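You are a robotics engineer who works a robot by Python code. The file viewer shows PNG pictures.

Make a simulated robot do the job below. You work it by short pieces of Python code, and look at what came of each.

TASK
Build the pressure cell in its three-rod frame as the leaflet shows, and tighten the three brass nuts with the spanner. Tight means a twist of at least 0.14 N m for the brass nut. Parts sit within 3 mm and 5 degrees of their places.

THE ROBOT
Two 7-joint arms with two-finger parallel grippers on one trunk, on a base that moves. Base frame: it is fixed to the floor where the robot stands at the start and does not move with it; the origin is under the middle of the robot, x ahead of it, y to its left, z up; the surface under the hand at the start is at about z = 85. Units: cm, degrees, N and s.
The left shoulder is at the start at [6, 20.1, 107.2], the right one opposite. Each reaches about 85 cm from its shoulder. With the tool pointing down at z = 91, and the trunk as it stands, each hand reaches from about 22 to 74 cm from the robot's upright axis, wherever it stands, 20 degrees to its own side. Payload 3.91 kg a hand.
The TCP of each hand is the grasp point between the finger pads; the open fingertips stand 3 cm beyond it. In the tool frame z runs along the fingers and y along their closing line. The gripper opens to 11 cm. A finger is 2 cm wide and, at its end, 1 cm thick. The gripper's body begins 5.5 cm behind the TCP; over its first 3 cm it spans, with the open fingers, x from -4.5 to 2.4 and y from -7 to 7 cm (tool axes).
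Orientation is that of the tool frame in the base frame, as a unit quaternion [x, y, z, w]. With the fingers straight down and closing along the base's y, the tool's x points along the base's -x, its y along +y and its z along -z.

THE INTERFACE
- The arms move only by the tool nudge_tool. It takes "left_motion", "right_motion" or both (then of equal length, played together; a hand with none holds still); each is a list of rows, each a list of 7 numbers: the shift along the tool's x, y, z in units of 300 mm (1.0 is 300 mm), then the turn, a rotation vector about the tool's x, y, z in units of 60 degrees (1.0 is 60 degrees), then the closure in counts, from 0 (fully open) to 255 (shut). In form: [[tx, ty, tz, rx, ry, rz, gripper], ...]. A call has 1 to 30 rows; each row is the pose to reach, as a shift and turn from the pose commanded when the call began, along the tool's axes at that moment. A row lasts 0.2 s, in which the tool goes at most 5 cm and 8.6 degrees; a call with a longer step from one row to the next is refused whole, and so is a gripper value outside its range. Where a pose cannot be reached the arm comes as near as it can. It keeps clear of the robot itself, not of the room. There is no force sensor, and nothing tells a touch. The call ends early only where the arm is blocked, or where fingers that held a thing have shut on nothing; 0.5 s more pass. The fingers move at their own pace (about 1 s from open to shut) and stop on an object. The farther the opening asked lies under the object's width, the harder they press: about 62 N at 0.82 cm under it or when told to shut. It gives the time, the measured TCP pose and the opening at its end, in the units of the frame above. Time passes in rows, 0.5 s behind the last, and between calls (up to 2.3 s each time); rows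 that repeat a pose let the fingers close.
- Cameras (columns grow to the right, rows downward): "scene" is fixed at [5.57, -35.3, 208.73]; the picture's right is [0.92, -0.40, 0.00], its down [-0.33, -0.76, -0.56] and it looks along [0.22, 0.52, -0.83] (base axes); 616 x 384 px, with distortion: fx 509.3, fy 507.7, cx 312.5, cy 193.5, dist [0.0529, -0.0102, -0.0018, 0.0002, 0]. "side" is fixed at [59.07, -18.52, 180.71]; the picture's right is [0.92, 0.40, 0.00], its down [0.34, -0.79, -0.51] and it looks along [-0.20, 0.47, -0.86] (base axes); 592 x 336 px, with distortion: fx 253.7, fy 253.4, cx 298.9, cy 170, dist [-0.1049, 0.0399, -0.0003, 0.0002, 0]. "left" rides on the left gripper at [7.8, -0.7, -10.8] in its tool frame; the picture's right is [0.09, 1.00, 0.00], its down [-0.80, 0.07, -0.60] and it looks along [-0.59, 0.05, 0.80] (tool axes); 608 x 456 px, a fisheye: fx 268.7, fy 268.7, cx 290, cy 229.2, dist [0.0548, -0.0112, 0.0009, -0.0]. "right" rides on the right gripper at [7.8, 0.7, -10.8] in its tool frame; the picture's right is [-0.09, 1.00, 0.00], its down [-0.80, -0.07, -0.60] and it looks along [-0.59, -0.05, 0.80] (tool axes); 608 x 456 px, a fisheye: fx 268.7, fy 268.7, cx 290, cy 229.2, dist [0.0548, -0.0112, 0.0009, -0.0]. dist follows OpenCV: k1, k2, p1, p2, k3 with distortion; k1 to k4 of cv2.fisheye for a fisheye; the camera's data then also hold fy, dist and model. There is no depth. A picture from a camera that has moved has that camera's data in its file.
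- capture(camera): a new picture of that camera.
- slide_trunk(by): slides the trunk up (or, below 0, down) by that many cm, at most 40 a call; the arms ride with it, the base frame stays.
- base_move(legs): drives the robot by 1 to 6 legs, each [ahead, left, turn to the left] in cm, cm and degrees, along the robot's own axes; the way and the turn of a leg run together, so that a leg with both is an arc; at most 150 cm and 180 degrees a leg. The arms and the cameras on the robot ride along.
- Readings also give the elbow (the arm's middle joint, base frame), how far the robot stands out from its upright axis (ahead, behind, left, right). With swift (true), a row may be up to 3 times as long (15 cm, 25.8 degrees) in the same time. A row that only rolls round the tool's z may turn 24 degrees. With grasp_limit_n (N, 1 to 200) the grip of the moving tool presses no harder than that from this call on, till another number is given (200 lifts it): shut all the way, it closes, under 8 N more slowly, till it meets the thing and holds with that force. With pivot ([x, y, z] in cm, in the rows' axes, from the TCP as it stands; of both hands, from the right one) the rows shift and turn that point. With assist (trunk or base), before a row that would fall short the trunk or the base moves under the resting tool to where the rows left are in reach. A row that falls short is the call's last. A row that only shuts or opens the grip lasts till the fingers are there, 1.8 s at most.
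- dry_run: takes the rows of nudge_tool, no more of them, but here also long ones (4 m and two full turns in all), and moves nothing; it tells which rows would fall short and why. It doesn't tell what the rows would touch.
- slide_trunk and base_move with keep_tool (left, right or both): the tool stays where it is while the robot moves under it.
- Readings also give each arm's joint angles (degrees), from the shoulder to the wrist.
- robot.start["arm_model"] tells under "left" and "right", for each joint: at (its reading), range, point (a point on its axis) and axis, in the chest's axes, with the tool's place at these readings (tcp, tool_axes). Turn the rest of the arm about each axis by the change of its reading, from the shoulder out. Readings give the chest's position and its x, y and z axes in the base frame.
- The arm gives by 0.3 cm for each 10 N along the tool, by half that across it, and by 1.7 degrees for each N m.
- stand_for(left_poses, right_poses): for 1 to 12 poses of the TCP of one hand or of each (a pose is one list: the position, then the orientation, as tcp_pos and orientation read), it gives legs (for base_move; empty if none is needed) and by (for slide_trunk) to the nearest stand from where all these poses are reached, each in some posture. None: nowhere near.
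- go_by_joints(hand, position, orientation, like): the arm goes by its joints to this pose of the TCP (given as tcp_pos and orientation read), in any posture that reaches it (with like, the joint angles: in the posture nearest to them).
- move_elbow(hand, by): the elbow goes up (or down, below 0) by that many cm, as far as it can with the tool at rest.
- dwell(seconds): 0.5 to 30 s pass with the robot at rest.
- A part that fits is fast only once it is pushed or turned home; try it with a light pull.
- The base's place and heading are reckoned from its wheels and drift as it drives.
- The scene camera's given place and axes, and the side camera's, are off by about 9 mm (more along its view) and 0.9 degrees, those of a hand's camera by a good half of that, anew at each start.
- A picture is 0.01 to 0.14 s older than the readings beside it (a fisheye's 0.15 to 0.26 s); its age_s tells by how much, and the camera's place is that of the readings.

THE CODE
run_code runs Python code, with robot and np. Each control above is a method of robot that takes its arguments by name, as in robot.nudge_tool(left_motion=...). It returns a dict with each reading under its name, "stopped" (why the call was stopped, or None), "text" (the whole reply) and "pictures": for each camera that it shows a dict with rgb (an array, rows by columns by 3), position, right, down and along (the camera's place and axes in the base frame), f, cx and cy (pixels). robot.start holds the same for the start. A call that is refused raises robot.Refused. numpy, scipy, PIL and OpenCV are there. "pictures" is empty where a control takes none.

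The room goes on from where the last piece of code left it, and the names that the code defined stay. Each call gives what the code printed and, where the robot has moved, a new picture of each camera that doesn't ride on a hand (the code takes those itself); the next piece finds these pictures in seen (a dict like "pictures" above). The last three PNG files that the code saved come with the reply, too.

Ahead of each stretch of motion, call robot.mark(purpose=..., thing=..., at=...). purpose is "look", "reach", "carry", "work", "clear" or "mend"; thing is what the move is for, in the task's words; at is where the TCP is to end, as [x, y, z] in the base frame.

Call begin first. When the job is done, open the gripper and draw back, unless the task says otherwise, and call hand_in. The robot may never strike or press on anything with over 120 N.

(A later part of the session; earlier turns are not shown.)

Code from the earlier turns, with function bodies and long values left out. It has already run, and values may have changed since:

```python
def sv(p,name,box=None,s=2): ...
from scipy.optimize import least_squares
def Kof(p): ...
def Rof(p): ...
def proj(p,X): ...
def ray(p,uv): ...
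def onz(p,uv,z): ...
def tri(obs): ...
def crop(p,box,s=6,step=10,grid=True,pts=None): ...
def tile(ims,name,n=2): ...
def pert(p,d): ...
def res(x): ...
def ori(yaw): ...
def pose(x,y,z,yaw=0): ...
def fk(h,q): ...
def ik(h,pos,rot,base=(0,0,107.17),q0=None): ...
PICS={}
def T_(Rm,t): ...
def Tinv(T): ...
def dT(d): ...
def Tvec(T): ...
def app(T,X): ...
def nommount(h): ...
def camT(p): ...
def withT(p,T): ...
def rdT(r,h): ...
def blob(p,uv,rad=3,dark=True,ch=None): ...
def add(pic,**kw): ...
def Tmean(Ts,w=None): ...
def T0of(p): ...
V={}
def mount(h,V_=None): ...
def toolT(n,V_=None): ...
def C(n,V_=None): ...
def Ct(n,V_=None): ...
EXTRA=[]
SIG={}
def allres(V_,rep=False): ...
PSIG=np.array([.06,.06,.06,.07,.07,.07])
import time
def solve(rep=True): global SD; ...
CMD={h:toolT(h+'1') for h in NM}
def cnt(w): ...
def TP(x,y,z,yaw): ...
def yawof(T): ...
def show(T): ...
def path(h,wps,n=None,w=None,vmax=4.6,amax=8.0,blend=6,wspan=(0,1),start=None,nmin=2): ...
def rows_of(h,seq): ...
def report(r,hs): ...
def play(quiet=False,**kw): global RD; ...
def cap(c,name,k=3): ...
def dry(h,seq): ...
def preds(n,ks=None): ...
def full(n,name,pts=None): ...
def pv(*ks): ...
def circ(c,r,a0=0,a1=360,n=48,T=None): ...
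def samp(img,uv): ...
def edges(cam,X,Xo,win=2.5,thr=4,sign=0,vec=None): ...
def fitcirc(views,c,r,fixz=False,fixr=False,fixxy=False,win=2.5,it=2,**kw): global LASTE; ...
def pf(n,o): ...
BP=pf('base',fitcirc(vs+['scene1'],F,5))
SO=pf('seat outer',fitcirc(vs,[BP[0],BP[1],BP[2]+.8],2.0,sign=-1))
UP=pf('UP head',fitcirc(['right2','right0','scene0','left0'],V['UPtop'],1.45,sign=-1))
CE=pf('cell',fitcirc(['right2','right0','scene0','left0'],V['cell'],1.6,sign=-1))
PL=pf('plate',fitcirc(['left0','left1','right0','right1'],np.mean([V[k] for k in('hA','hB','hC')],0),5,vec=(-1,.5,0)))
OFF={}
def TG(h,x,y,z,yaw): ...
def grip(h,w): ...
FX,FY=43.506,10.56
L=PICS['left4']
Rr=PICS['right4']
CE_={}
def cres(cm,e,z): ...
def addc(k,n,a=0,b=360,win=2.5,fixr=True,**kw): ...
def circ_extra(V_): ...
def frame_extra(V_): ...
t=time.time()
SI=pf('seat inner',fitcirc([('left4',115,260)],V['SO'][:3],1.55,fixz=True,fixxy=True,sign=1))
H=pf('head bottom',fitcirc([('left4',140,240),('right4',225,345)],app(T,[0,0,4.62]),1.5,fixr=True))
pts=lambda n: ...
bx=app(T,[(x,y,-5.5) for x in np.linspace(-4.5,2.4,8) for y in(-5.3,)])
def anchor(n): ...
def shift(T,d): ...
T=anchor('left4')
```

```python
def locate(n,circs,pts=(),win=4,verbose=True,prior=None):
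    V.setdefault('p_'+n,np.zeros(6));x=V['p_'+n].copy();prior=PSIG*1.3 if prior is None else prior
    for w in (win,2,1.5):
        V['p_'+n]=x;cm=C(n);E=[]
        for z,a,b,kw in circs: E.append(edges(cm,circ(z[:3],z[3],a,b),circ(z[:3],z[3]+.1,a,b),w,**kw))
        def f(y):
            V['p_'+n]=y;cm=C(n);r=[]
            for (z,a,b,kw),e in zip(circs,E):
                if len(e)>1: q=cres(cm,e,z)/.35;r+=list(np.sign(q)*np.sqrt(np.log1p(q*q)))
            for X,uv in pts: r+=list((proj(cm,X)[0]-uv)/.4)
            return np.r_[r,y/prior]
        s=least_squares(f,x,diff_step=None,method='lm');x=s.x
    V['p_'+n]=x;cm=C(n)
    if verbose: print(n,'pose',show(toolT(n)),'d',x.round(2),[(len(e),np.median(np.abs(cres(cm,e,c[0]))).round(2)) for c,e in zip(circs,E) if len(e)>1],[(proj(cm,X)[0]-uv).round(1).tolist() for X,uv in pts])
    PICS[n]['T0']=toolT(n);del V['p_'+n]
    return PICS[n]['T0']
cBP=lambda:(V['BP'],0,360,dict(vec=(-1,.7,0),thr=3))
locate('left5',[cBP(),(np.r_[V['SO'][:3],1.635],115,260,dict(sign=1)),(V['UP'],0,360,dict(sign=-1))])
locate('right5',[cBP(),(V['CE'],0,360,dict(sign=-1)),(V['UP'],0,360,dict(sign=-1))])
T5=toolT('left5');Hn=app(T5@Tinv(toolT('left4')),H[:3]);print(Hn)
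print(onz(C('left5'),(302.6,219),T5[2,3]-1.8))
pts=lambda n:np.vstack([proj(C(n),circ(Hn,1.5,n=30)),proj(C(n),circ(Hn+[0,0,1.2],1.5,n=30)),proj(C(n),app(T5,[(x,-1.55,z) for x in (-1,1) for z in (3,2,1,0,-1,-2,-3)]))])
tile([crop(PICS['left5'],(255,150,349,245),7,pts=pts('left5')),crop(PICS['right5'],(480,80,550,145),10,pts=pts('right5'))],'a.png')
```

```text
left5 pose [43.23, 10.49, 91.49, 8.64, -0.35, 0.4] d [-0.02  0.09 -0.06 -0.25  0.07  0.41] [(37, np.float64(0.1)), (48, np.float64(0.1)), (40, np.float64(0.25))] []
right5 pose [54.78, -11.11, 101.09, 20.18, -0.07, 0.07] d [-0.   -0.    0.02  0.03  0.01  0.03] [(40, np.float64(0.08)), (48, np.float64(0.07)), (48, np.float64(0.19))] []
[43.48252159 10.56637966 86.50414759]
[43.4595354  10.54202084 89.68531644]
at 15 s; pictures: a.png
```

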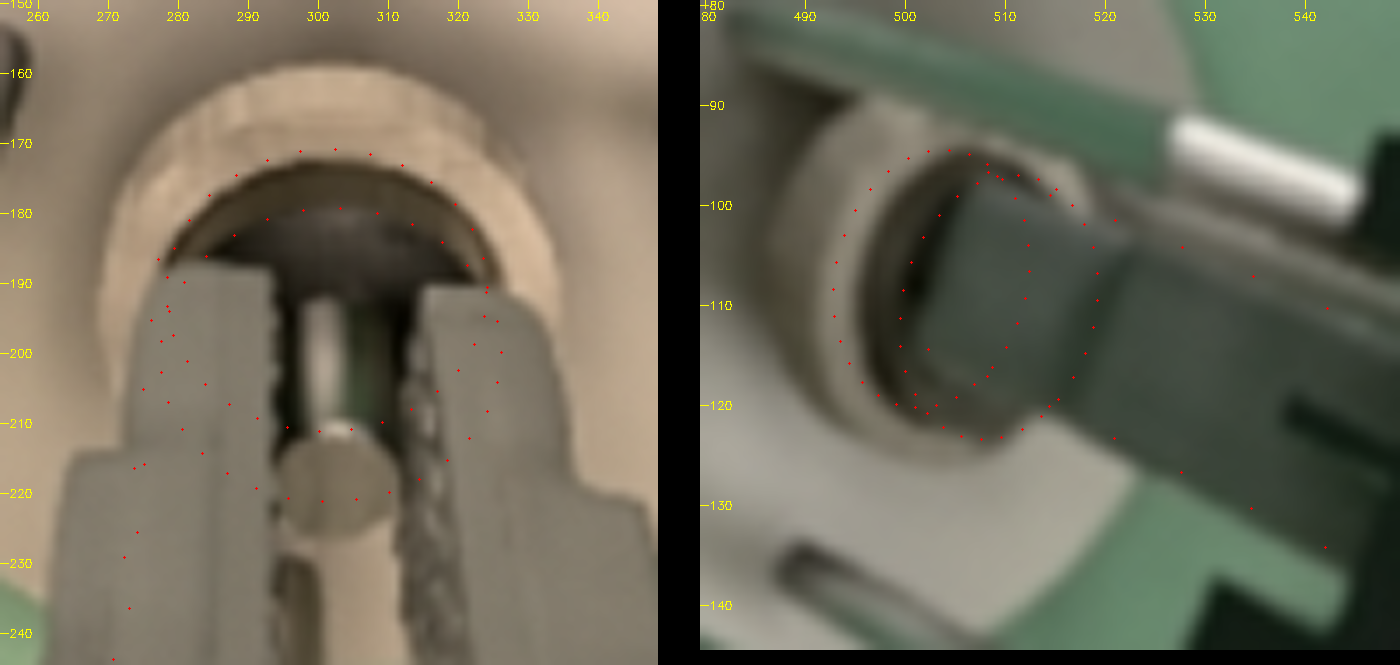

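```python
robot.mark(purpose='clear',thing='lower piston of the pressure cell',at=[43.3,10.5,102])
play(left=grip('left',2.8),quiet=True)
cx,cy=V['CE'][:2]
robot.mark(purpose='reach',thing='body of the pressure cell',at=[cx,cy,89.3])
T=CMD['left']
t=TP(cx,cy,89.3,8.7)
a=path('left',[shift(T,[0,0,11.5]),TP(cx,cy,102,8.7),t],w=5.2,wspan=(.25,.7),blend=5,vmax=3.8)
print([show(x[0])[:3] for x in a])
r=play(left=a+[(t,255)],grasp_limit_n=25)
cap('left','left6');cap('right','right6');full('left6','l.png')
tile([crop(PICS['left6'],(245,160,365,270),6),crop(PICS['right6'],(460,55,580,230),5)],'a.png')
```

```text
[[43.23, 10.51, 92.25], [43.23, 10.51, 95.07], [43.28, 10.54, 98.77], [44.22, 11.07, 101.38], [46.4, 12.3, 102.48], [49.57, 14.09, 102.37], [52.53, 15.76, 101.81], [54.31, 16.77, 99.97], [54.87, 17.08, 96.82], [54.87, 17.08, 93.06], [54.87, 17.08, 90.24], [54.87, 17.08, 89.3]]
left cmd [54.87, 17.08, 89.3, 8.7, 0.0, 0.0] rd [54.83, 16.97, 89.26, 8.95, 0.14, -0.33] d [-0.04 -0.11 -0.04] w 3.27 q [-34.7, 77.6, 9.4, 47.6, -26.6, 69.7, 59.4]
t 20.3 stopped None chest [3.03, 34.87, 107.25]
at 20 s; pictures: scene, side, l.png, a.png
```

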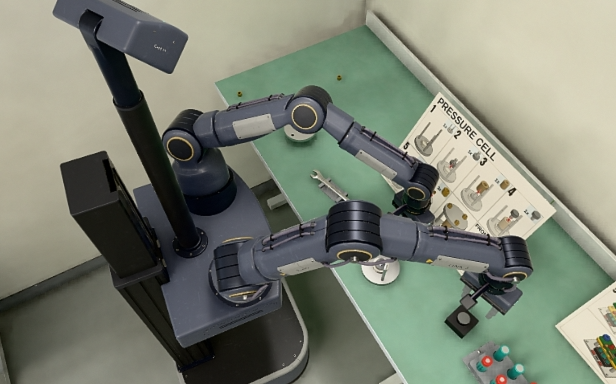

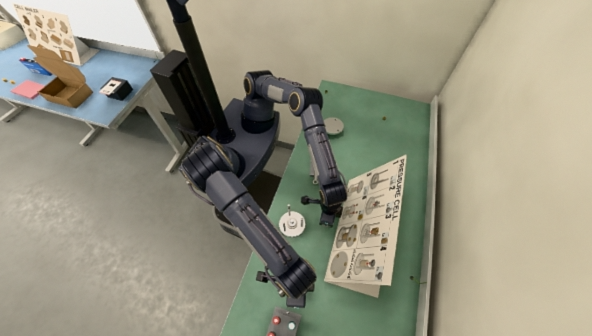

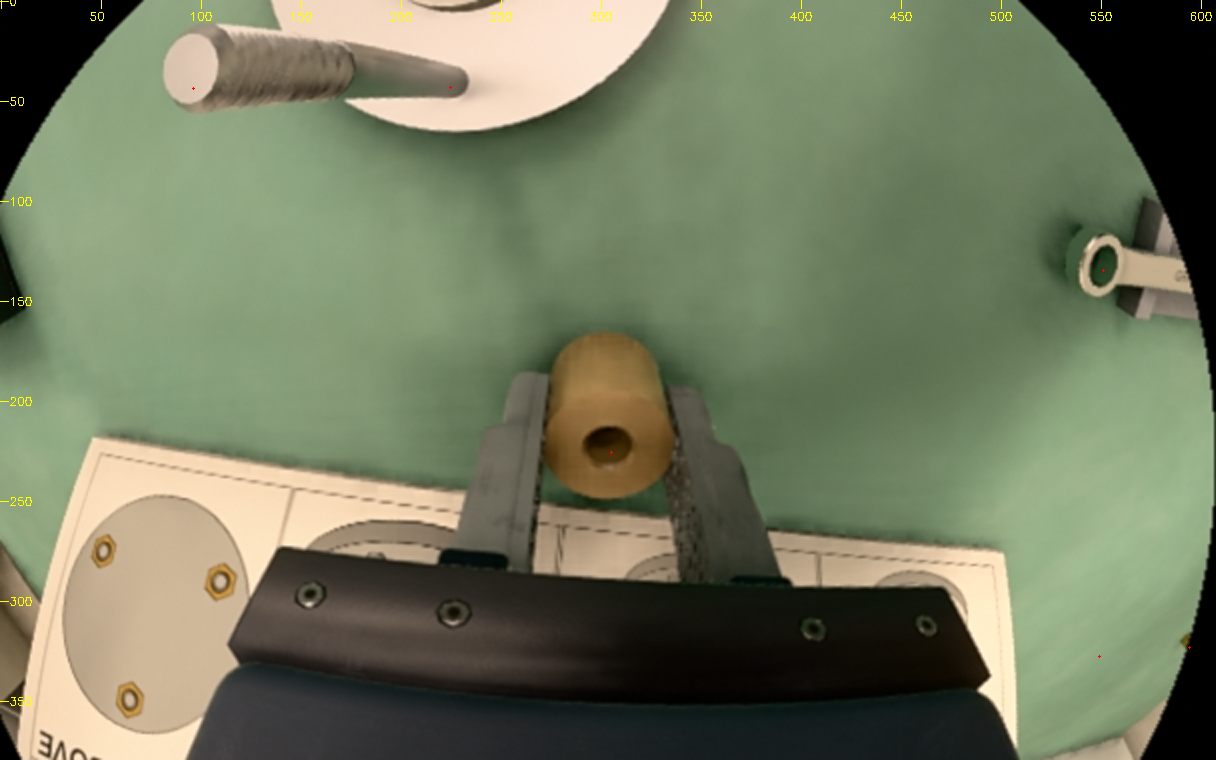

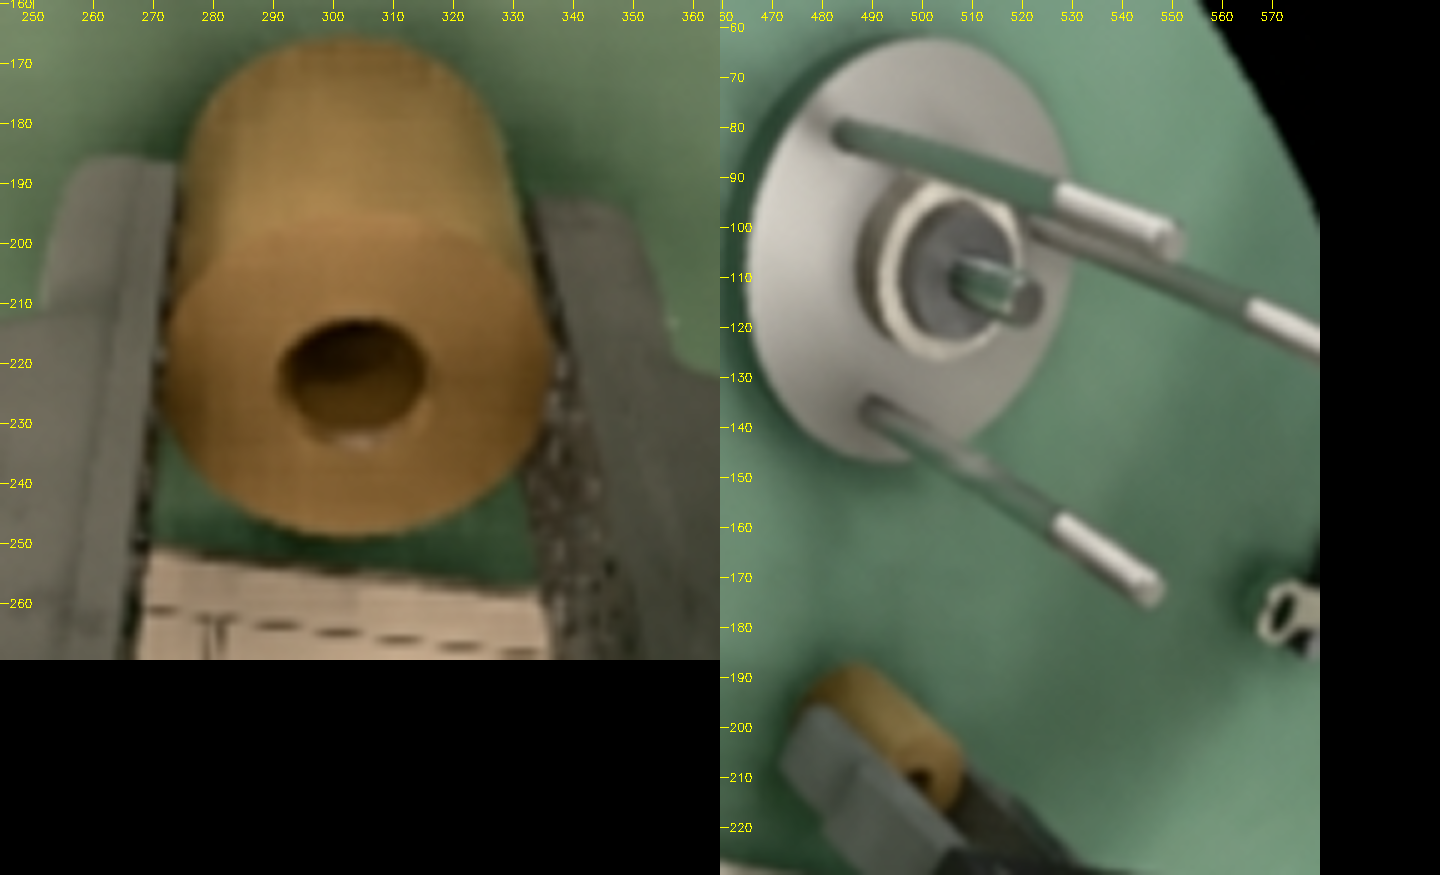

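```python
PSIG=np.array([.1,.1,.1,.2,.2,.2])
locate('left6',[(V['BP'],-20,90,dict(sign=-1)),(np.r_[V['R3t'],.27],0,360,dict(sign=-1))],[(V['ring'],(551,132))],win=10)
locate('right6',[cBP(),(V['UP'],0,360,dict(sign=-1))],[(V['R3t'],(545.3,172.4))])
T6=toolT('left6')
ct=pf('cell top',fitcirc([('left6',-110,110)],onz(C('left6'),(303.5,222.5),V['CE'][2]),1.7,fixz=True,vec=(-1,0,0),thr=3))
cb=pf('cell bottom',fitcirc([('left6',120,260)],ct[:3]-[0,0,3.5],1.7,fixz=True,fixr=True,vec=(-1,.5,0),thr=3))
bo=pf('bore',fitcirc(['left6'],ct[:3],.62,fixz=True,vec=(1,0,0),thr=3))
print(app(Tinv(T6),[ct[:3],cb[:3],bo[:3]]))
pf('LP head',fitcirc([('right6',-20,140)],[43.48,10.58,87.7],1.5,fixr=True,fixz=True,sign=1))
print('pin',[onz(C('right6'),(520.7,114.7),z).round(2) for z in (89.5,89.6,89.7)])
cbt=app(Tinv(T6),ct[:3]-[0,0,3.5])
anchor('left6')
tgt=shift(T6,np.array([43.48,10.57,90.3])-(ct[:3]-[0,0,3.5]))
robot.mark(purpose='carry',thing='body of the pressure cell',at=[43.48,10.57,92.0])
a=path('left',[shift(T6,[0,0,103.5-T6[2,3]]),shift(tgt,[0,0,103.5-tgt[2,3]]),tgt],blend=4,vmax=3.5)
print([show(x[0])[:3] for x in a])
```

```text
left6 pose [55.04, 16.88, 88.98, 9.05, 0.31, 1.19] d [-0.17 -0.11  0.24 -1.49 -0.41 -0.15] [(43, np.float64(0.27)), (48, np.float64(0.12))] [[0.5, 0.2]]
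right6 pose [54.81, -11.07, 101.13, 20.15, -0.15, -0.06] d [-0.02  0.03 -0.03  0.14  0.13  0.06] [(43, np.float64(0.08)), (48, np.float64(0.15))] [[-0.2, -0.2]]
cell top [54.776 16.848 88.443  1.623] (0.12, 41)
cell bottom [54.802 16.867 84.943  1.7  ] (0.1, 48)
bore [54.635 16.783 88.443  0.597] (0.14, 46)
[[ 0.27288596 -0.00510094  0.53107058]
 [ 0.27466033 -0.059048    4.03080068]
 [ 0.42277088 -0.04673697  0.52896357]]
LP head [43.554 10.336 87.7    1.5  ] (0.22, 46)
pin [array([43.45, 10.59, 89.5 ]), array([43.47, 10.49, 89.6 ]), array([43.48, 10.39, 89.7 ])]
[[55.04, 16.88, 89.81], [55.04, 16.88, 92.3], [55.04, 16.88, 95.63], [55.04, 16.88, 98.96], [54.62, 16.65, 101.8], [53.0, 15.75, 103.28], [50.28, 14.24, 103.5], [47.37, 12.62, 103.5], [45.01, 11.31, 102.87], [43.87, 10.67, 100.85], [43.75, 10.61, 97.66], [43.75, 10.61, 95.17], [43.75, 10.61, 94.33]]
at 20 s; pictures: none, as the robot has not moved
```

```python
del PICS['left6']['T0']
L=PICS['left6']
V['p_left6']=np.array([-0.17,-0.11,0.24,-1.49,-0.41,-0.15])
addc('BP','left6',-20,90,sign=-1)
o=fitcirc(['left6'],V['R3t'],.27,fixz=True,sign=-1);print(o)
add('left6',R3t=tuple(proj(C('left6'),o[0][:3])[0]),ring=(551,132));SIG[('ring','left6')]=1;SIG[('R3t','left6')]=.8
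solve();pv('fr','BP','SO','UP','CE','R1t','R2t','R3t','R1b','m_left','m_right')
T6=toolT('left6');print(show(T6),show(PICS['left6']['Tcmd']))
c=C('left6')
ct=onz(c,(304,223.3),V['CE'][2]);print(ct,app(Tinv(T6),ct))
pts=np.vstack([proj(c,circ(ct,1.7)),proj(c,circ(ct,.62,n=24)),proj(c,circ(ct-[0,0,3.5],1.7))])
p2=np.vstack([proj(c,circ(V['BP'][:3],5.02,n=100))]+[proj(c,circ([*V['R3t'][:2],z],.3,n=24)) for z in (V['R3t'][2],V['R3t'][2]-2.5,V['BP'][2])])
tile([crop(L,(260,158,350,255),7,pts=pts),crop(L,(70,0,350,80),4,pts=p2)],'a.png',1)
tile([crop(L,(75,5,195,65),10)],'b.png',1)
```

```text
BP left6 [43.49 10.58 85.98  5.03] 27
(array([47.22875261, 11.15840647, 95.36285891,  0.27245251]), 0.11, 48)
left0 {} rms 0.17 [-0.03 -0.03 -0.04  0.03 -0.08  0.  ]
right0 {} rms 0.19 [ 0.03  0.04  0.06 -0.13 -0.17 -0.07]
scene0 {'R1t': [0.3, -1.1]} rms 0.25 [0.]
side0 {} rms 0.14 [0.]
left1 {} rms 0.16 [ 0.03 -0.05 -0.09  0.05  0.04  0.14]
right2 {} rms 0.16 [-0.   -0.01  0.05  0.16 -0.03  0.12]
right4 {} rms 0.2 [-0.01  0.01  0.02  0.07 -0.01  0.01]
right1 {'R3t': [-0.6, 1.0]} rms 0.27 [ 0.03  0.13 -0.06 -0.03  0.02  0.01]
left2 {} rms 0.03 [ 0.03 -0.03  0.08  0.19  0.05 -0.09]
left3 {} rms 0.01 [ 0.04 -0.    0.04  0.08  0.03 -0.07]
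left4 {'ring': [-0.4, -0.8], 'R1b': [-0.2, 0.9], 'R2b': [0.2, 0.9]} rms 0.46 [ 0.   -0.05 -0.12 -0.05 -0.1   0.02]
left6 {} rms 0.29 [-0.13 -0.02  0.03 -0.   -0.07 -0.08]
left pad [[-0.1, 0.2], [0.0, 0.2], [0.3, 0.2], [-0.1, -0.7]] [0.01 0.01] scr [[-0.0, -0.1], [0.0, -0.0], [0.1, 0.0], [-0.1, 0.0]] mount [-0.57 -0.53  0.06 -0.24 -0.55 -0.53]
right pad [[-0.2, -0.1], [0.2, 0.0], [0.1, -0.1], [0.1, -0.1]] [ 0.04  0.04 -0.03] scr [[0.0, 0.0], [-0.0, -0.0], [-0.1, -0.0], [0.0, 0.0]] mount [ 0.13  0.34 -0.28 -0.12  0.4   0.01]
chi 0.51
fr [43.46 10.57  8.63  3.79] [0.05 0.05 0.2  0.01]
BP [43.46 10.57 85.97  5.02] [0.05 0.05 0.09 0.01]
SO [43.46 10.57 87.    2.13] [0.05 0.05 0.09 0.01]
UP [ 54.45 -10.54  88.47   1.51] [0.07 0.06 0.1  0.01]
CE [54.84 17.06 88.42  1.72] [0.06 0.05 0.09 0.01]
R1t [42.08  7.04 95.38] [0.06 0.05 0.08]
R2t [41.09 13.53 95.39] [0.05 0.05 0.08]
R3t [47.2  11.13 95.37] [0.06 0.05 0.08]
R1b [42.07  7.04 86.02] [0.06 0.05 0.09]
m_left [ 0.28 -0.72  0.33  0.73 -0.3  -0.1 ] [0.03 0.01 0.06 0.06 0.1  0.07]
m_right [-0.15  0.21 -0.44 -0.31 -0.15 -0.23] [0.03 0.01 0.06 0.05 0.09 0.06]
[54.99, 16.97, 89.19, 8.98, 0.2, -0.33] [54.87, 17.08, 89.3, 8.7, 0.0, 0.0]
[54.79305143 16.93781351 88.42414899] [ 2.01061390e-01 -3.69827814e-04  7.63596057e-01]
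at 20 s; pictures: a.png, b.png
```

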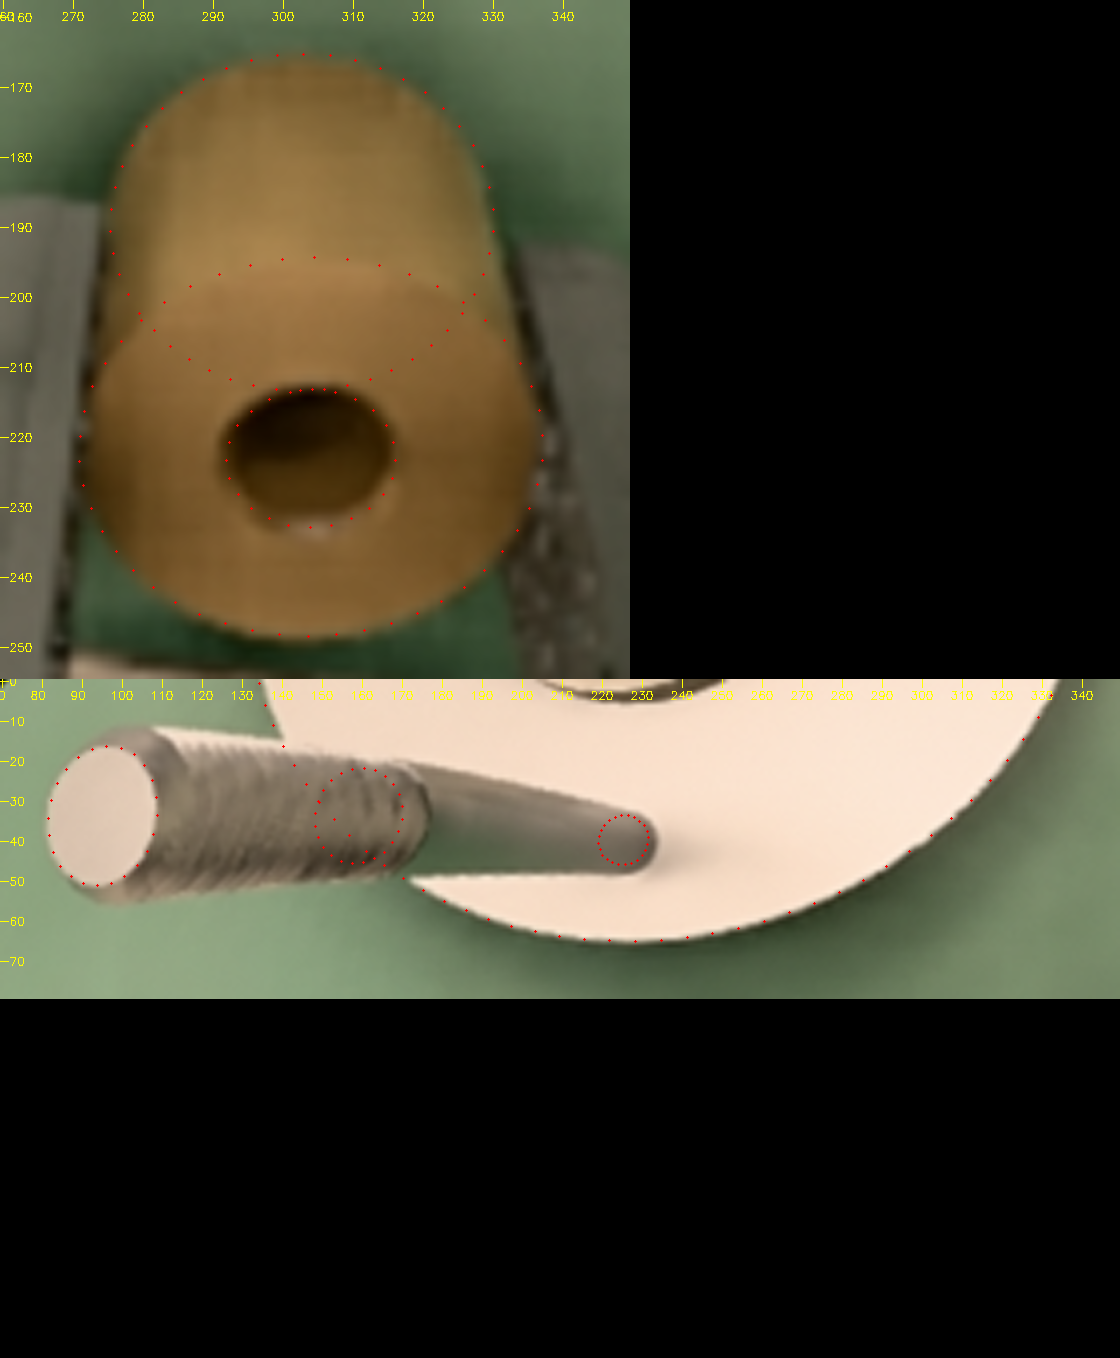

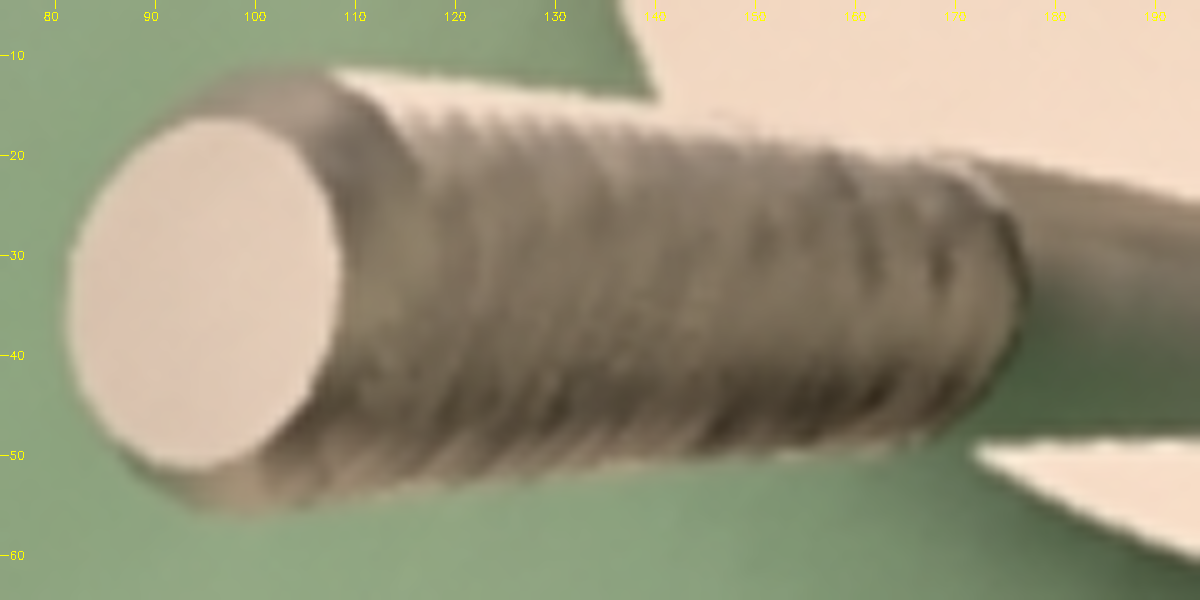

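```python
cbt=app(Tinv(T6),ct-[0,0,3.5]);ctt=app(Tinv(T6),ct)
anchor('left6')
tgt=shift(T6,np.array([43.45,10.55,90.3])-(ct-[0,0,3.5]))
robot.mark(purpose='carry',thing='body of the pressure cell',at=[43.65,10.57,92.0])
a=path('left',[shift(T6,[0,0,103-T6[2,3]]),shift(tgt,[0,0,103-tgt[2,3]]),tgt],blend=4,vmax=3.5)
r=play(left=a)
cap('left','left7');cap('right','right7')
tile([crop(PICS['left7'],(212,100,408,262),6)],'a.png',1)
tile([crop(PICS['right7'],(455,55,600,185),8)],'b.png',1)
```

```text
left cmd [43.65, 10.59, 94.56, 8.98, 0.2, -0.33] rd [43.58, 10.69, 94.57, 8.95, 0.02, -0.23] d [-0.07  0.1   0.01] w 3.27 q [-46.5, 70.0, 11.1, 58.8, -24.2, 69.5, 73.0]
t 23.3 stopped None chest [2.99, 34.86, 107.22]
at 23 s; pictures: scene, side, a.png, b.png
```

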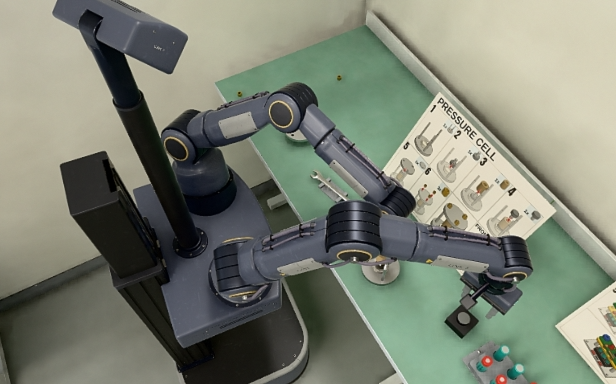

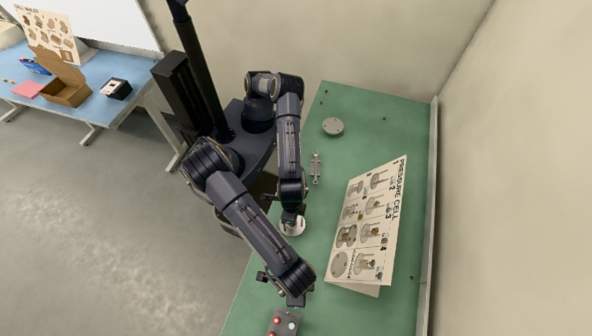

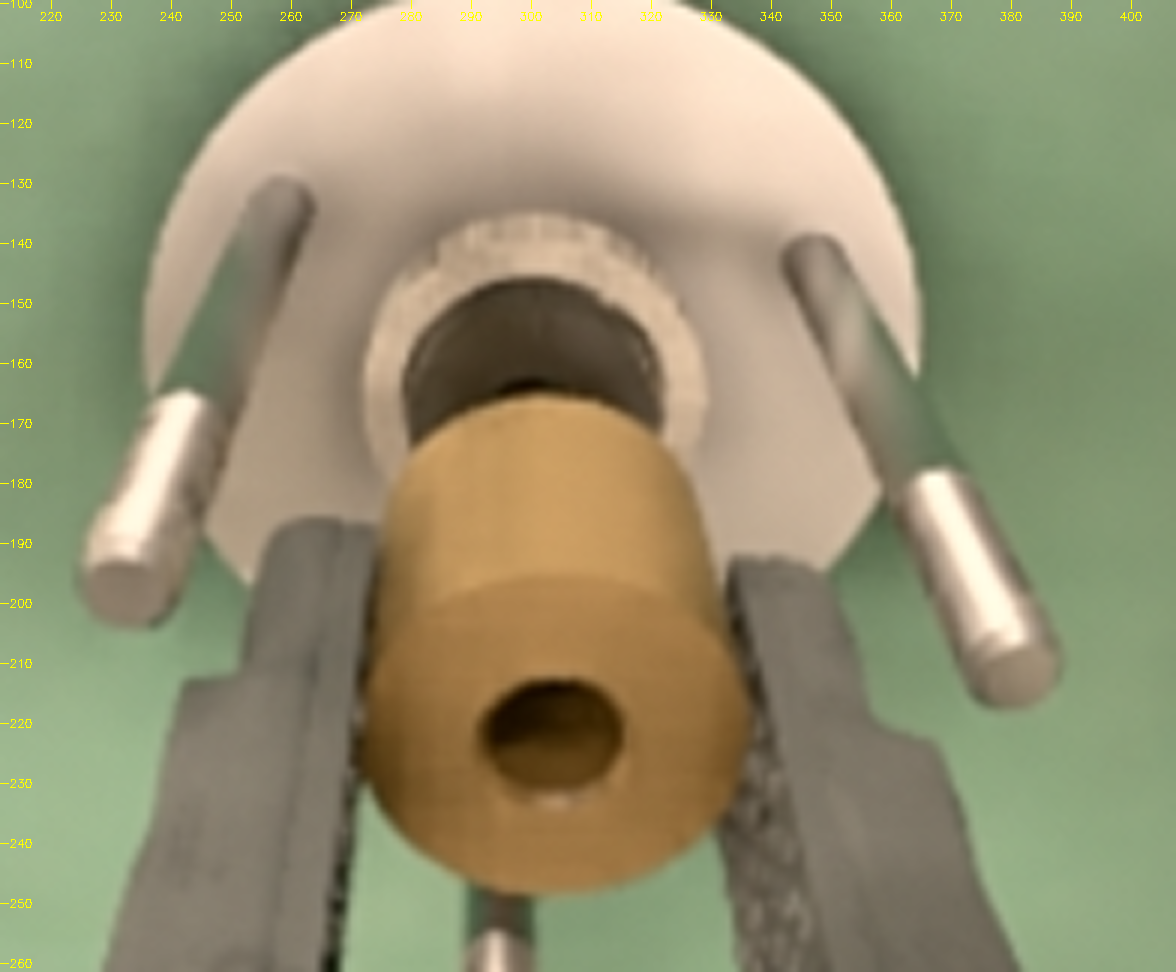

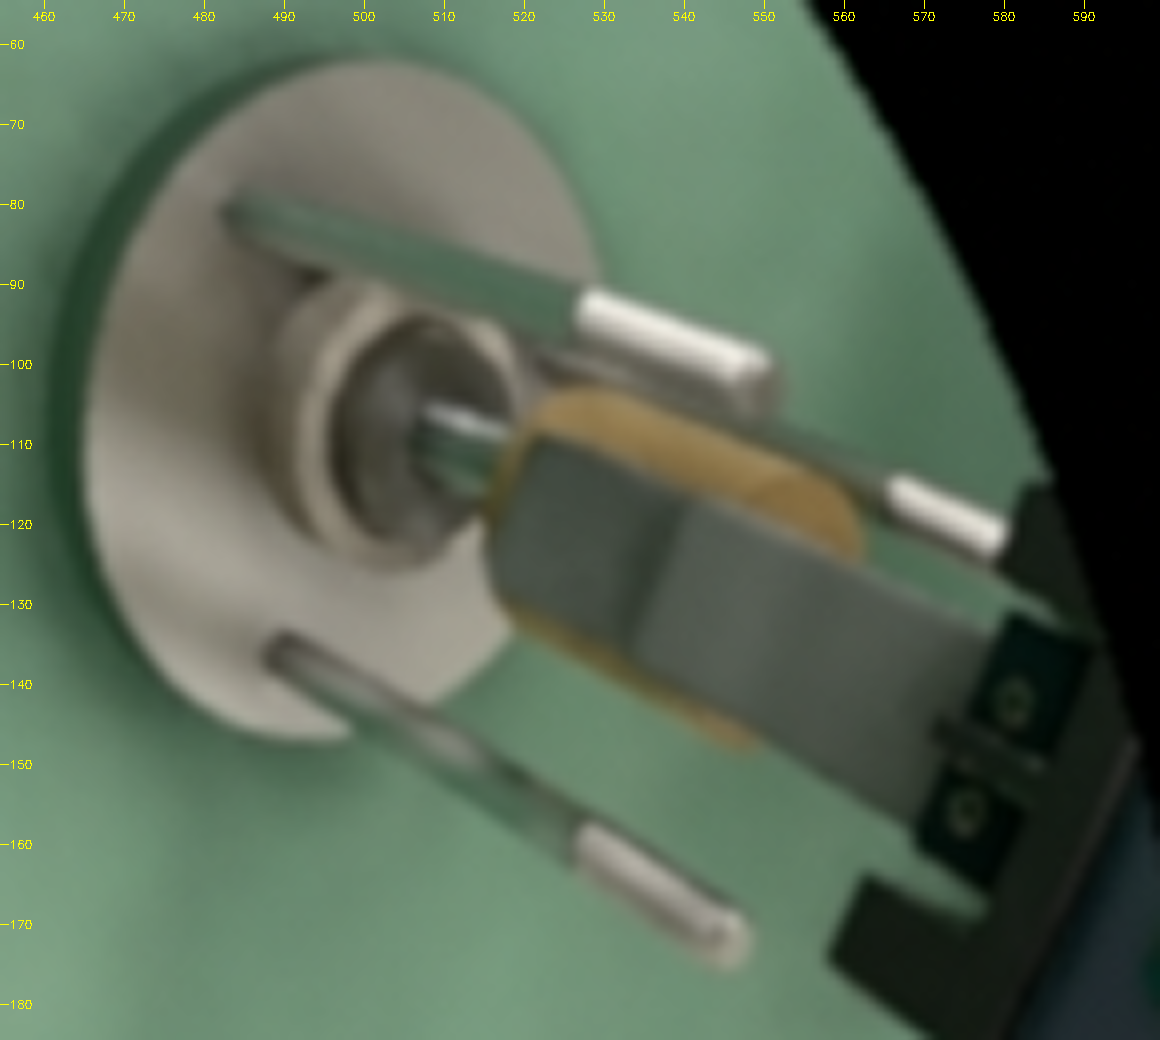

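```python
def gn(f,x,it=6,eps=1e-4):
    x=np.array(x,float)
    for k in range(it):
        r=f(x);J=np.stack([(f(x+eps*e)-r)/eps for e in np.eye(len(x))],1)
        dx=np.linalg.solve(J.T@J+1e-9*np.eye(len(x)),-J.T@r);x=x+dx
        if np.abs(dx).max()<1e-4:break
    global COV;COV=np.linalg.inv(J.T@J+1e-9*np.eye(len(x)))
    return x
def locate(n,circs,pts=(),win=4,verbose=True,prior=None):
    PICS[n]['T0']=T0of(PICS[n]);x=np.zeros(6);prior=PSIG if prior is None else prior
    def f(y,E,Wt):
        V['p_'+n]=y;cm=C(n);r=[]
        for (z,a,b,kw),e,w in zip(circs,E,Wt):
            if len(e)>1: r+=list(cres(cm,e,z)/.4*w)
        for X,uv in pts: r+=list((proj(cm,X)[0]-uv)/.4)
        return np.r_[r,y/prior]
    if len(pts): x=gn(lambda y:f(y,[],[]),x)
    for w in (win,2,1.5):
        V['p_'+n]=x;cm=C(n)
        E=[edges(cm,circ(z[:3],z[3],a,b),circ(z[:3],z[3]+.1,a,b),w,**kw) for z,a,b,kw in circs]
        E=[e if c[0][3]>1 else e[::4] for e,c in zip(E,circs)]
        for sc in ((3,1,.5) if w==win else (.5,.3)):
            V['p_'+n]=x;cm=C(n);Wt=[1/np.sqrt(1+(cres(cm,e,c[0])/sc)**2) if len(e)>1 else 0 for c,e in zip(circs,E)]
            x=gn(lambda y:f(y,E,Wt),x,2)
    V['p_'+n]=x;cm=C(n)
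    if verbose: print(n,'pose',show(toolT(n)),'d',x.round(2),[(len(e),float(np.median(np.abs(cres(cm,e,c[0]))).round(2))) for c,e in zip(circs,E) if len(e)>1],[(proj(cm,X)[0]-uv).round(1).tolist() for X,uv in pts])
    PICS[n]['T0']=toolT(n);del V['p_'+n]
    return PICS[n]['T0']
cUP=lambda:(V['UP'],0,360,dict(sign=-1))
cSI=lambda a,b:(np.r_[V['SO'][:3],1.63],a,b,dict(sign=1))
T7=locate('left7',[cBP(),cSI(100,280),cUP()],[(V['R1t'],(232.8,198.3)),(V['R2t'],(381,212.3))])
locate('right7',[cBP(),cUP()],[(V['R3t'],(545.3,172.4))])
locate('right6',[cBP(),cUP()],[(V['R3t'],(545.3,172.4))])
B=app(T7,cbt);print('cell bottom',B,'top',app(T7,ctt))
pf('top stereo',fitcirc([('left7',-60,60),('right7',150,215),('right7',-5,25)],app(T7,ctt),1.7,fixr=True,vec=(-1,0,1),thr=3))
pf('pin base L',fitcirc([('left7',150,230)],[43.46,10.57,87.68],.52,fixr=True,fixz=True,sign=1))
pin=onz(C('right6'),(520.7,114.7),89.55);print(pin)
pts=lambda n:np.vstack([proj(C(n),circ(B,1.7,n=36)),proj(C(n),circ(app(T7,ctt),1.7,n=36)),proj(C(n),circ([*pin[:2],87.68],1.5,n=36)),proj(C(n),circ([*pin[:2],87.68],.52,n=16)),proj(C(n),circ(pin,.52,n=16))])
def bright(p,g=.6): return 255*(np.asarray(p['rgb'])/255.)**g
tile([crop(bright(PICS['left7']),(265,130,337,195),9,pts=pts('left7')),crop(PICS['right7'],(485,85,570,155),8,pts=pts('right7')),crop(bright(PICS['left7']),(265,130,337,195),9),crop(PICS['right6'],(485,85,535,130),13,pts=pts('right6')[72:])],'a.png')
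```

```text
left7 pose [43.67, 10.68, 94.84, 8.87, 0.19, -0.23] d [-0.03 -0.03 -0.32  0.03 -0.2   0.14] [(33, 0.13), (48, 0.13), (41, 0.19)] [[0.0, -0.0], [-0.7, -0.3]]
right7 pose [54.79, -11.11, 101.11, 20.17, 0.0, 0.04] d [ 0.01  0.    0.01  0.09 -0.04  0.04] [(38, 0.07), (48, 0.15)] [[0.1, -0.1]]
right6 pose [54.79, -11.09, 101.11, 20.16, -0.09, -0.0] d [ 0.01  0.03 -0.01  0.09  0.06  0.04] [(43, 0.09), (48, 0.15)] [[-0.1, -0.1]]
cell bottom [43.47591629 10.65556152 90.57524016] top [43.47648143 10.64996204 94.07523563]
top stereo [43.559 10.699 93.987  1.7  ] (0.35, 142)
pin base L [43.344 10.536 87.68   0.52 ] (0.14, 48)
[43.4349472  10.51720546 89.55      ]
at 23 s; pictures: a.png
```

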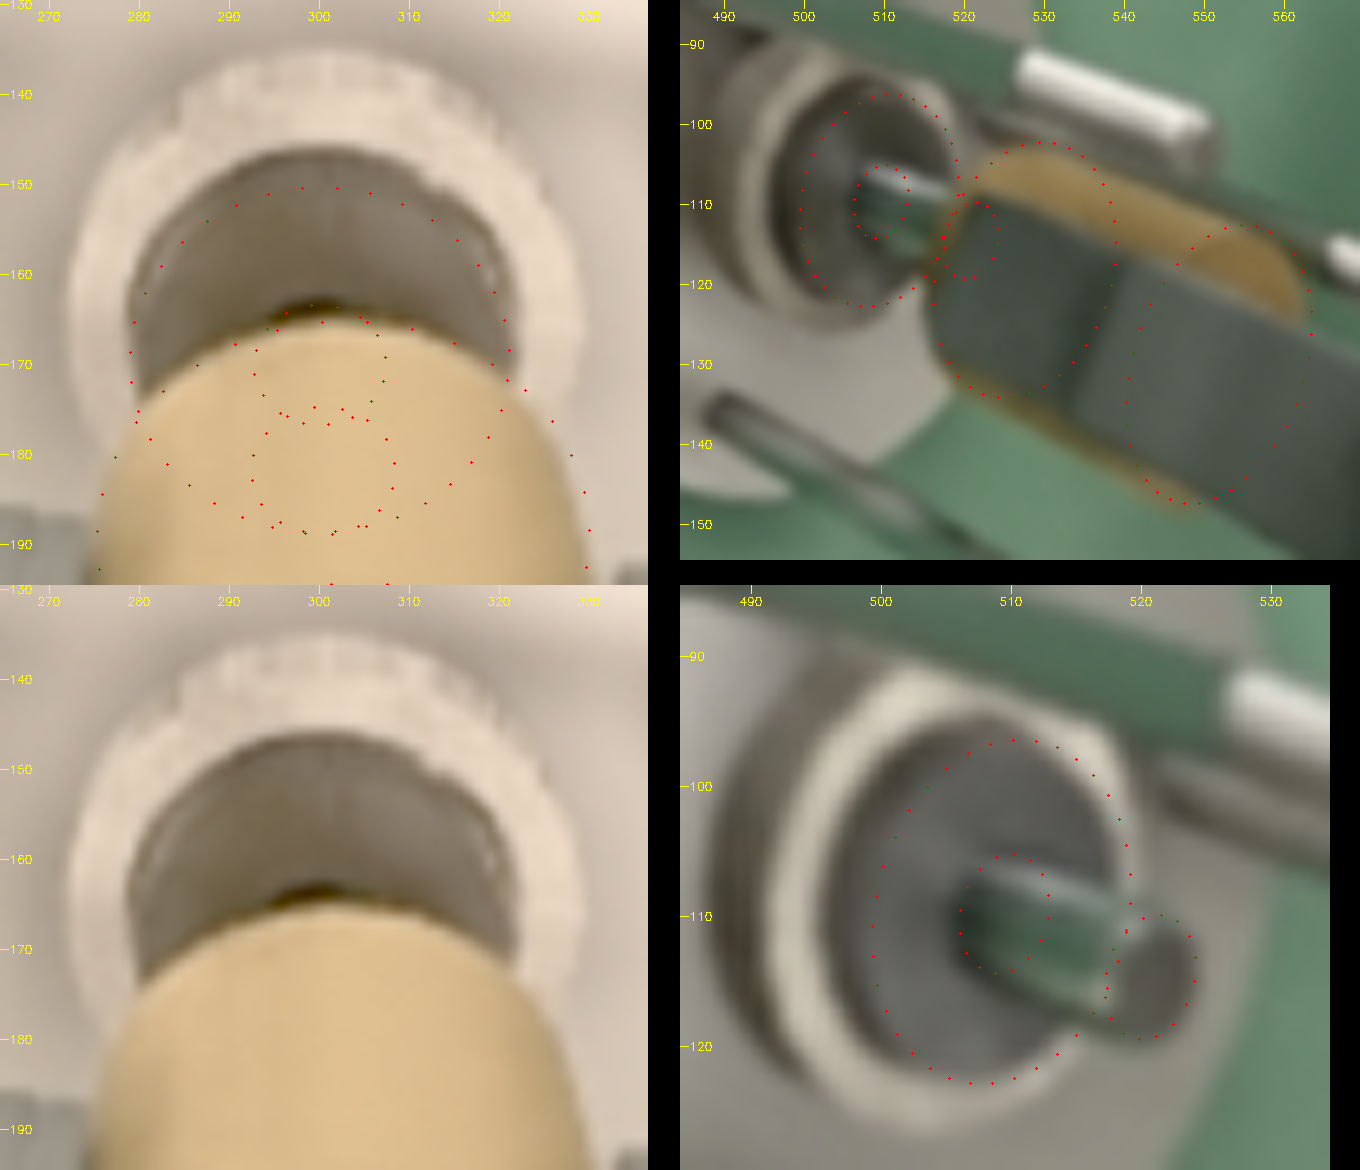

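```python
T=anchor('left7')
r=play(left=path('left',[shift(T,[-.05,-.11,-.6]),shift(T,[-.05,-.11,-3.1])],vmax=.7,blend=.3))
cap('left','left8');cap('right','right8')
tile([crop(PICS['left8'],(212,100,408,280),4),crop(PICS['right8'],(455,55,600,185),5)],'a.png')
T8=locate('left8',[cBP(),cUP()],win=6)
print(app(T8,cbt))
```

```text
left cmd [43.62, 10.57, 91.74, 8.87, 0.19, -0.23] rd [43.69, 10.54, 92.41, 8.95, 0.14, -0.33] d [ 0.07 -0.03  0.67] w 3.27 q [-46.4, 72.1, 10.5, 59.4, -24.4, 66.7, 73.4]
t 24.8 stopped None chest [2.98, 34.88, 107.22]
left8 pose [43.57, 10.58, 92.36, 9.01, 0.03, -0.21] d [ 0.03  0.08 -0.01 -0.19  0.05 -0.04] [(29, 0.06), (38, 0.11)] []
[43.36442932 10.55049273 88.09346566]
at 25 s; pictures: scene, side, a.png
```

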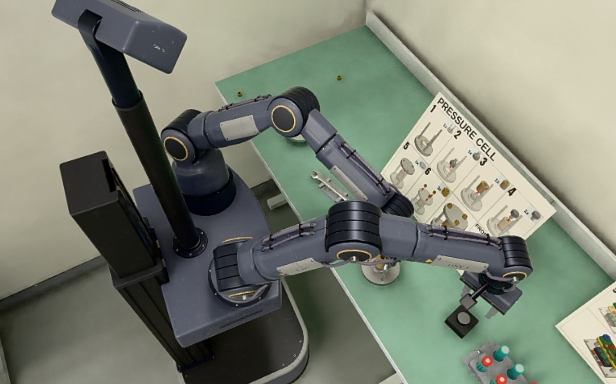

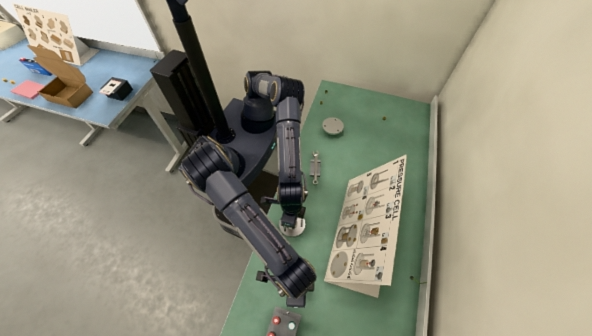

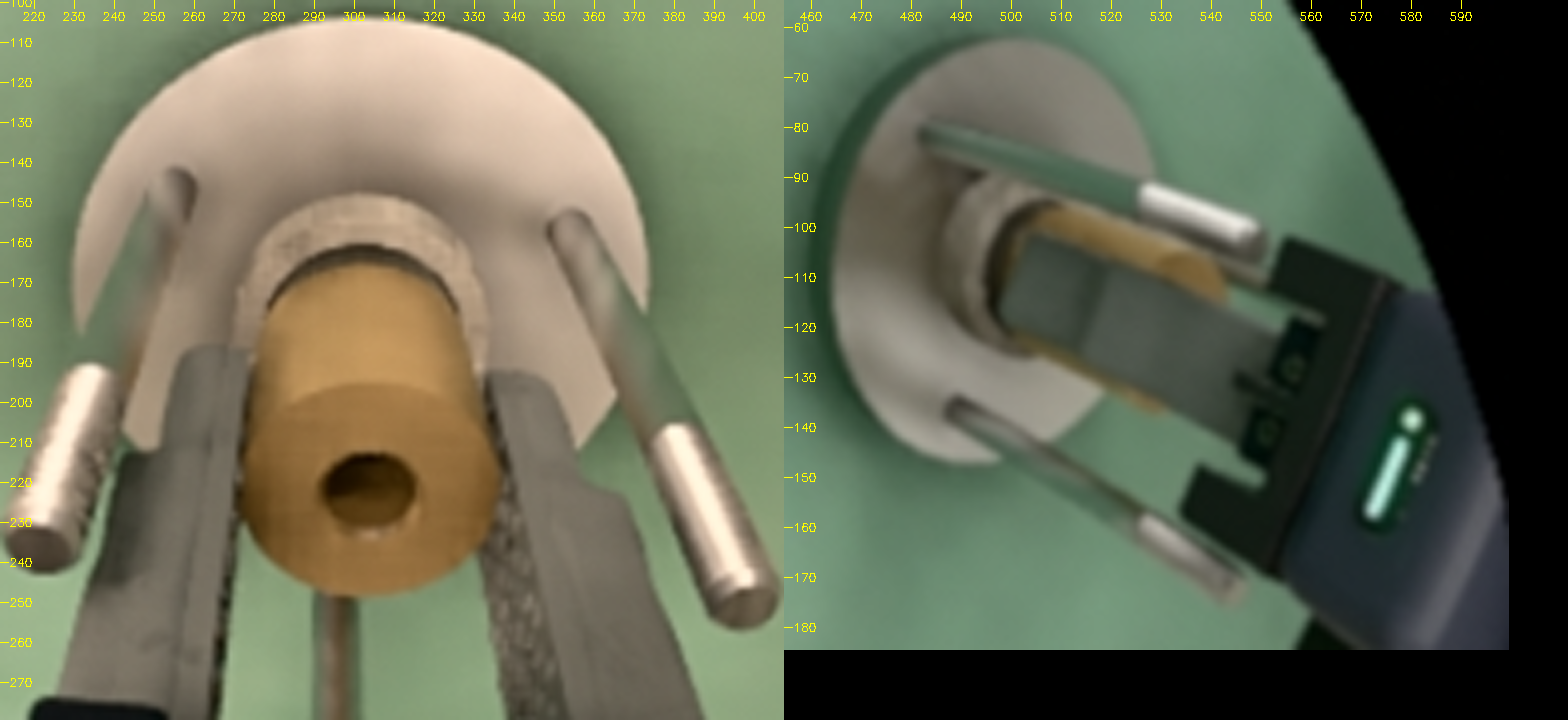

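```python
A=onz(C('right2'),(327.5,204),84.97);Bq=onz(C('right2'),(543,244),84.97);print(A,Bq,onz(C('left6'),(46,218),84.97),onz(C('left6'),(501.5,276),84.97),onz(C('left2'),(122.5,73.5),84.97))
tl=tri([(C('scene0'),(439.5,92.5)),(C('side0'),(406.5,153.5)),(C('left1'),(60.5,342.5))]);tr=tri([(C('scene0'),(555.5,210.5)),(C('side0'),(391,286)),(C('left0'),(54,353))]);print(tl,tr)
BR=onz(C('left6'),(46,218),84.97);BL=onz(C('left2'),(122.5,73.5),84.97);up=(tl[0]+tr[0]-BL-BR)/2
def leaf(n,u0,u1,v0,v1,s=30):
    Wd=np.linalg.norm(BR-BL);Hh=np.linalg.norm(up)
    uu,vv=np.meshgrid(np.linspace(u0,u1,int((u1-u0)*Wd*s)),np.linspace(v1,v0,int((v1-v0)*Hh*s)))
    X=BL+uu[...,None]*(BR-BL)+vv[...,None]*up
    return np.clip(samp(PICS[n]['rgb'],proj(C(n),X.reshape(-1,3)).reshape(*uu.shape,2)),0,255).astype(np.uint8)
tile([leaf('scene1',0,1,0,1)],'a.png',1)
tile([leaf('left2',0,.25,0,.45,45),leaf('left3',0,.25,0,.45,45),leaf('right2',.25,.5,0,.45,45),leaf('left0',.5,.75,0,.45,45),leaf('left0',0,.25,0,.45,45),leaf('right1',.25,.5,0,.45,45)],'b.png',3)
tile([crop(bright(PICS['left8'],.5),(280,200,328,245),12),crop(bright(PICS['left6'],.5),(280,200,328,245),12)],'c.png')
```

```text
[62.12097923 -4.1080011  84.97      ] [58.03916949 38.43489758 84.97      ] [62.26655543 -4.44661393 84.97      ] [58.09445665 38.24088691 84.97      ] [57.94782866 37.44770943 84.97      ]
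(array([ 73.  ,  39.02, 111.3 ]), [[-0.2, -1.1], [-0.5, 0.8], [0.1, 0.2]]) (array([ 77.08,  -2.77, 111.46]), [[1.5, -0.3], [-0.9, -0.7], [0.2, -0.3]])
at 25 s; pictures: a.png, b.png, c.png
```

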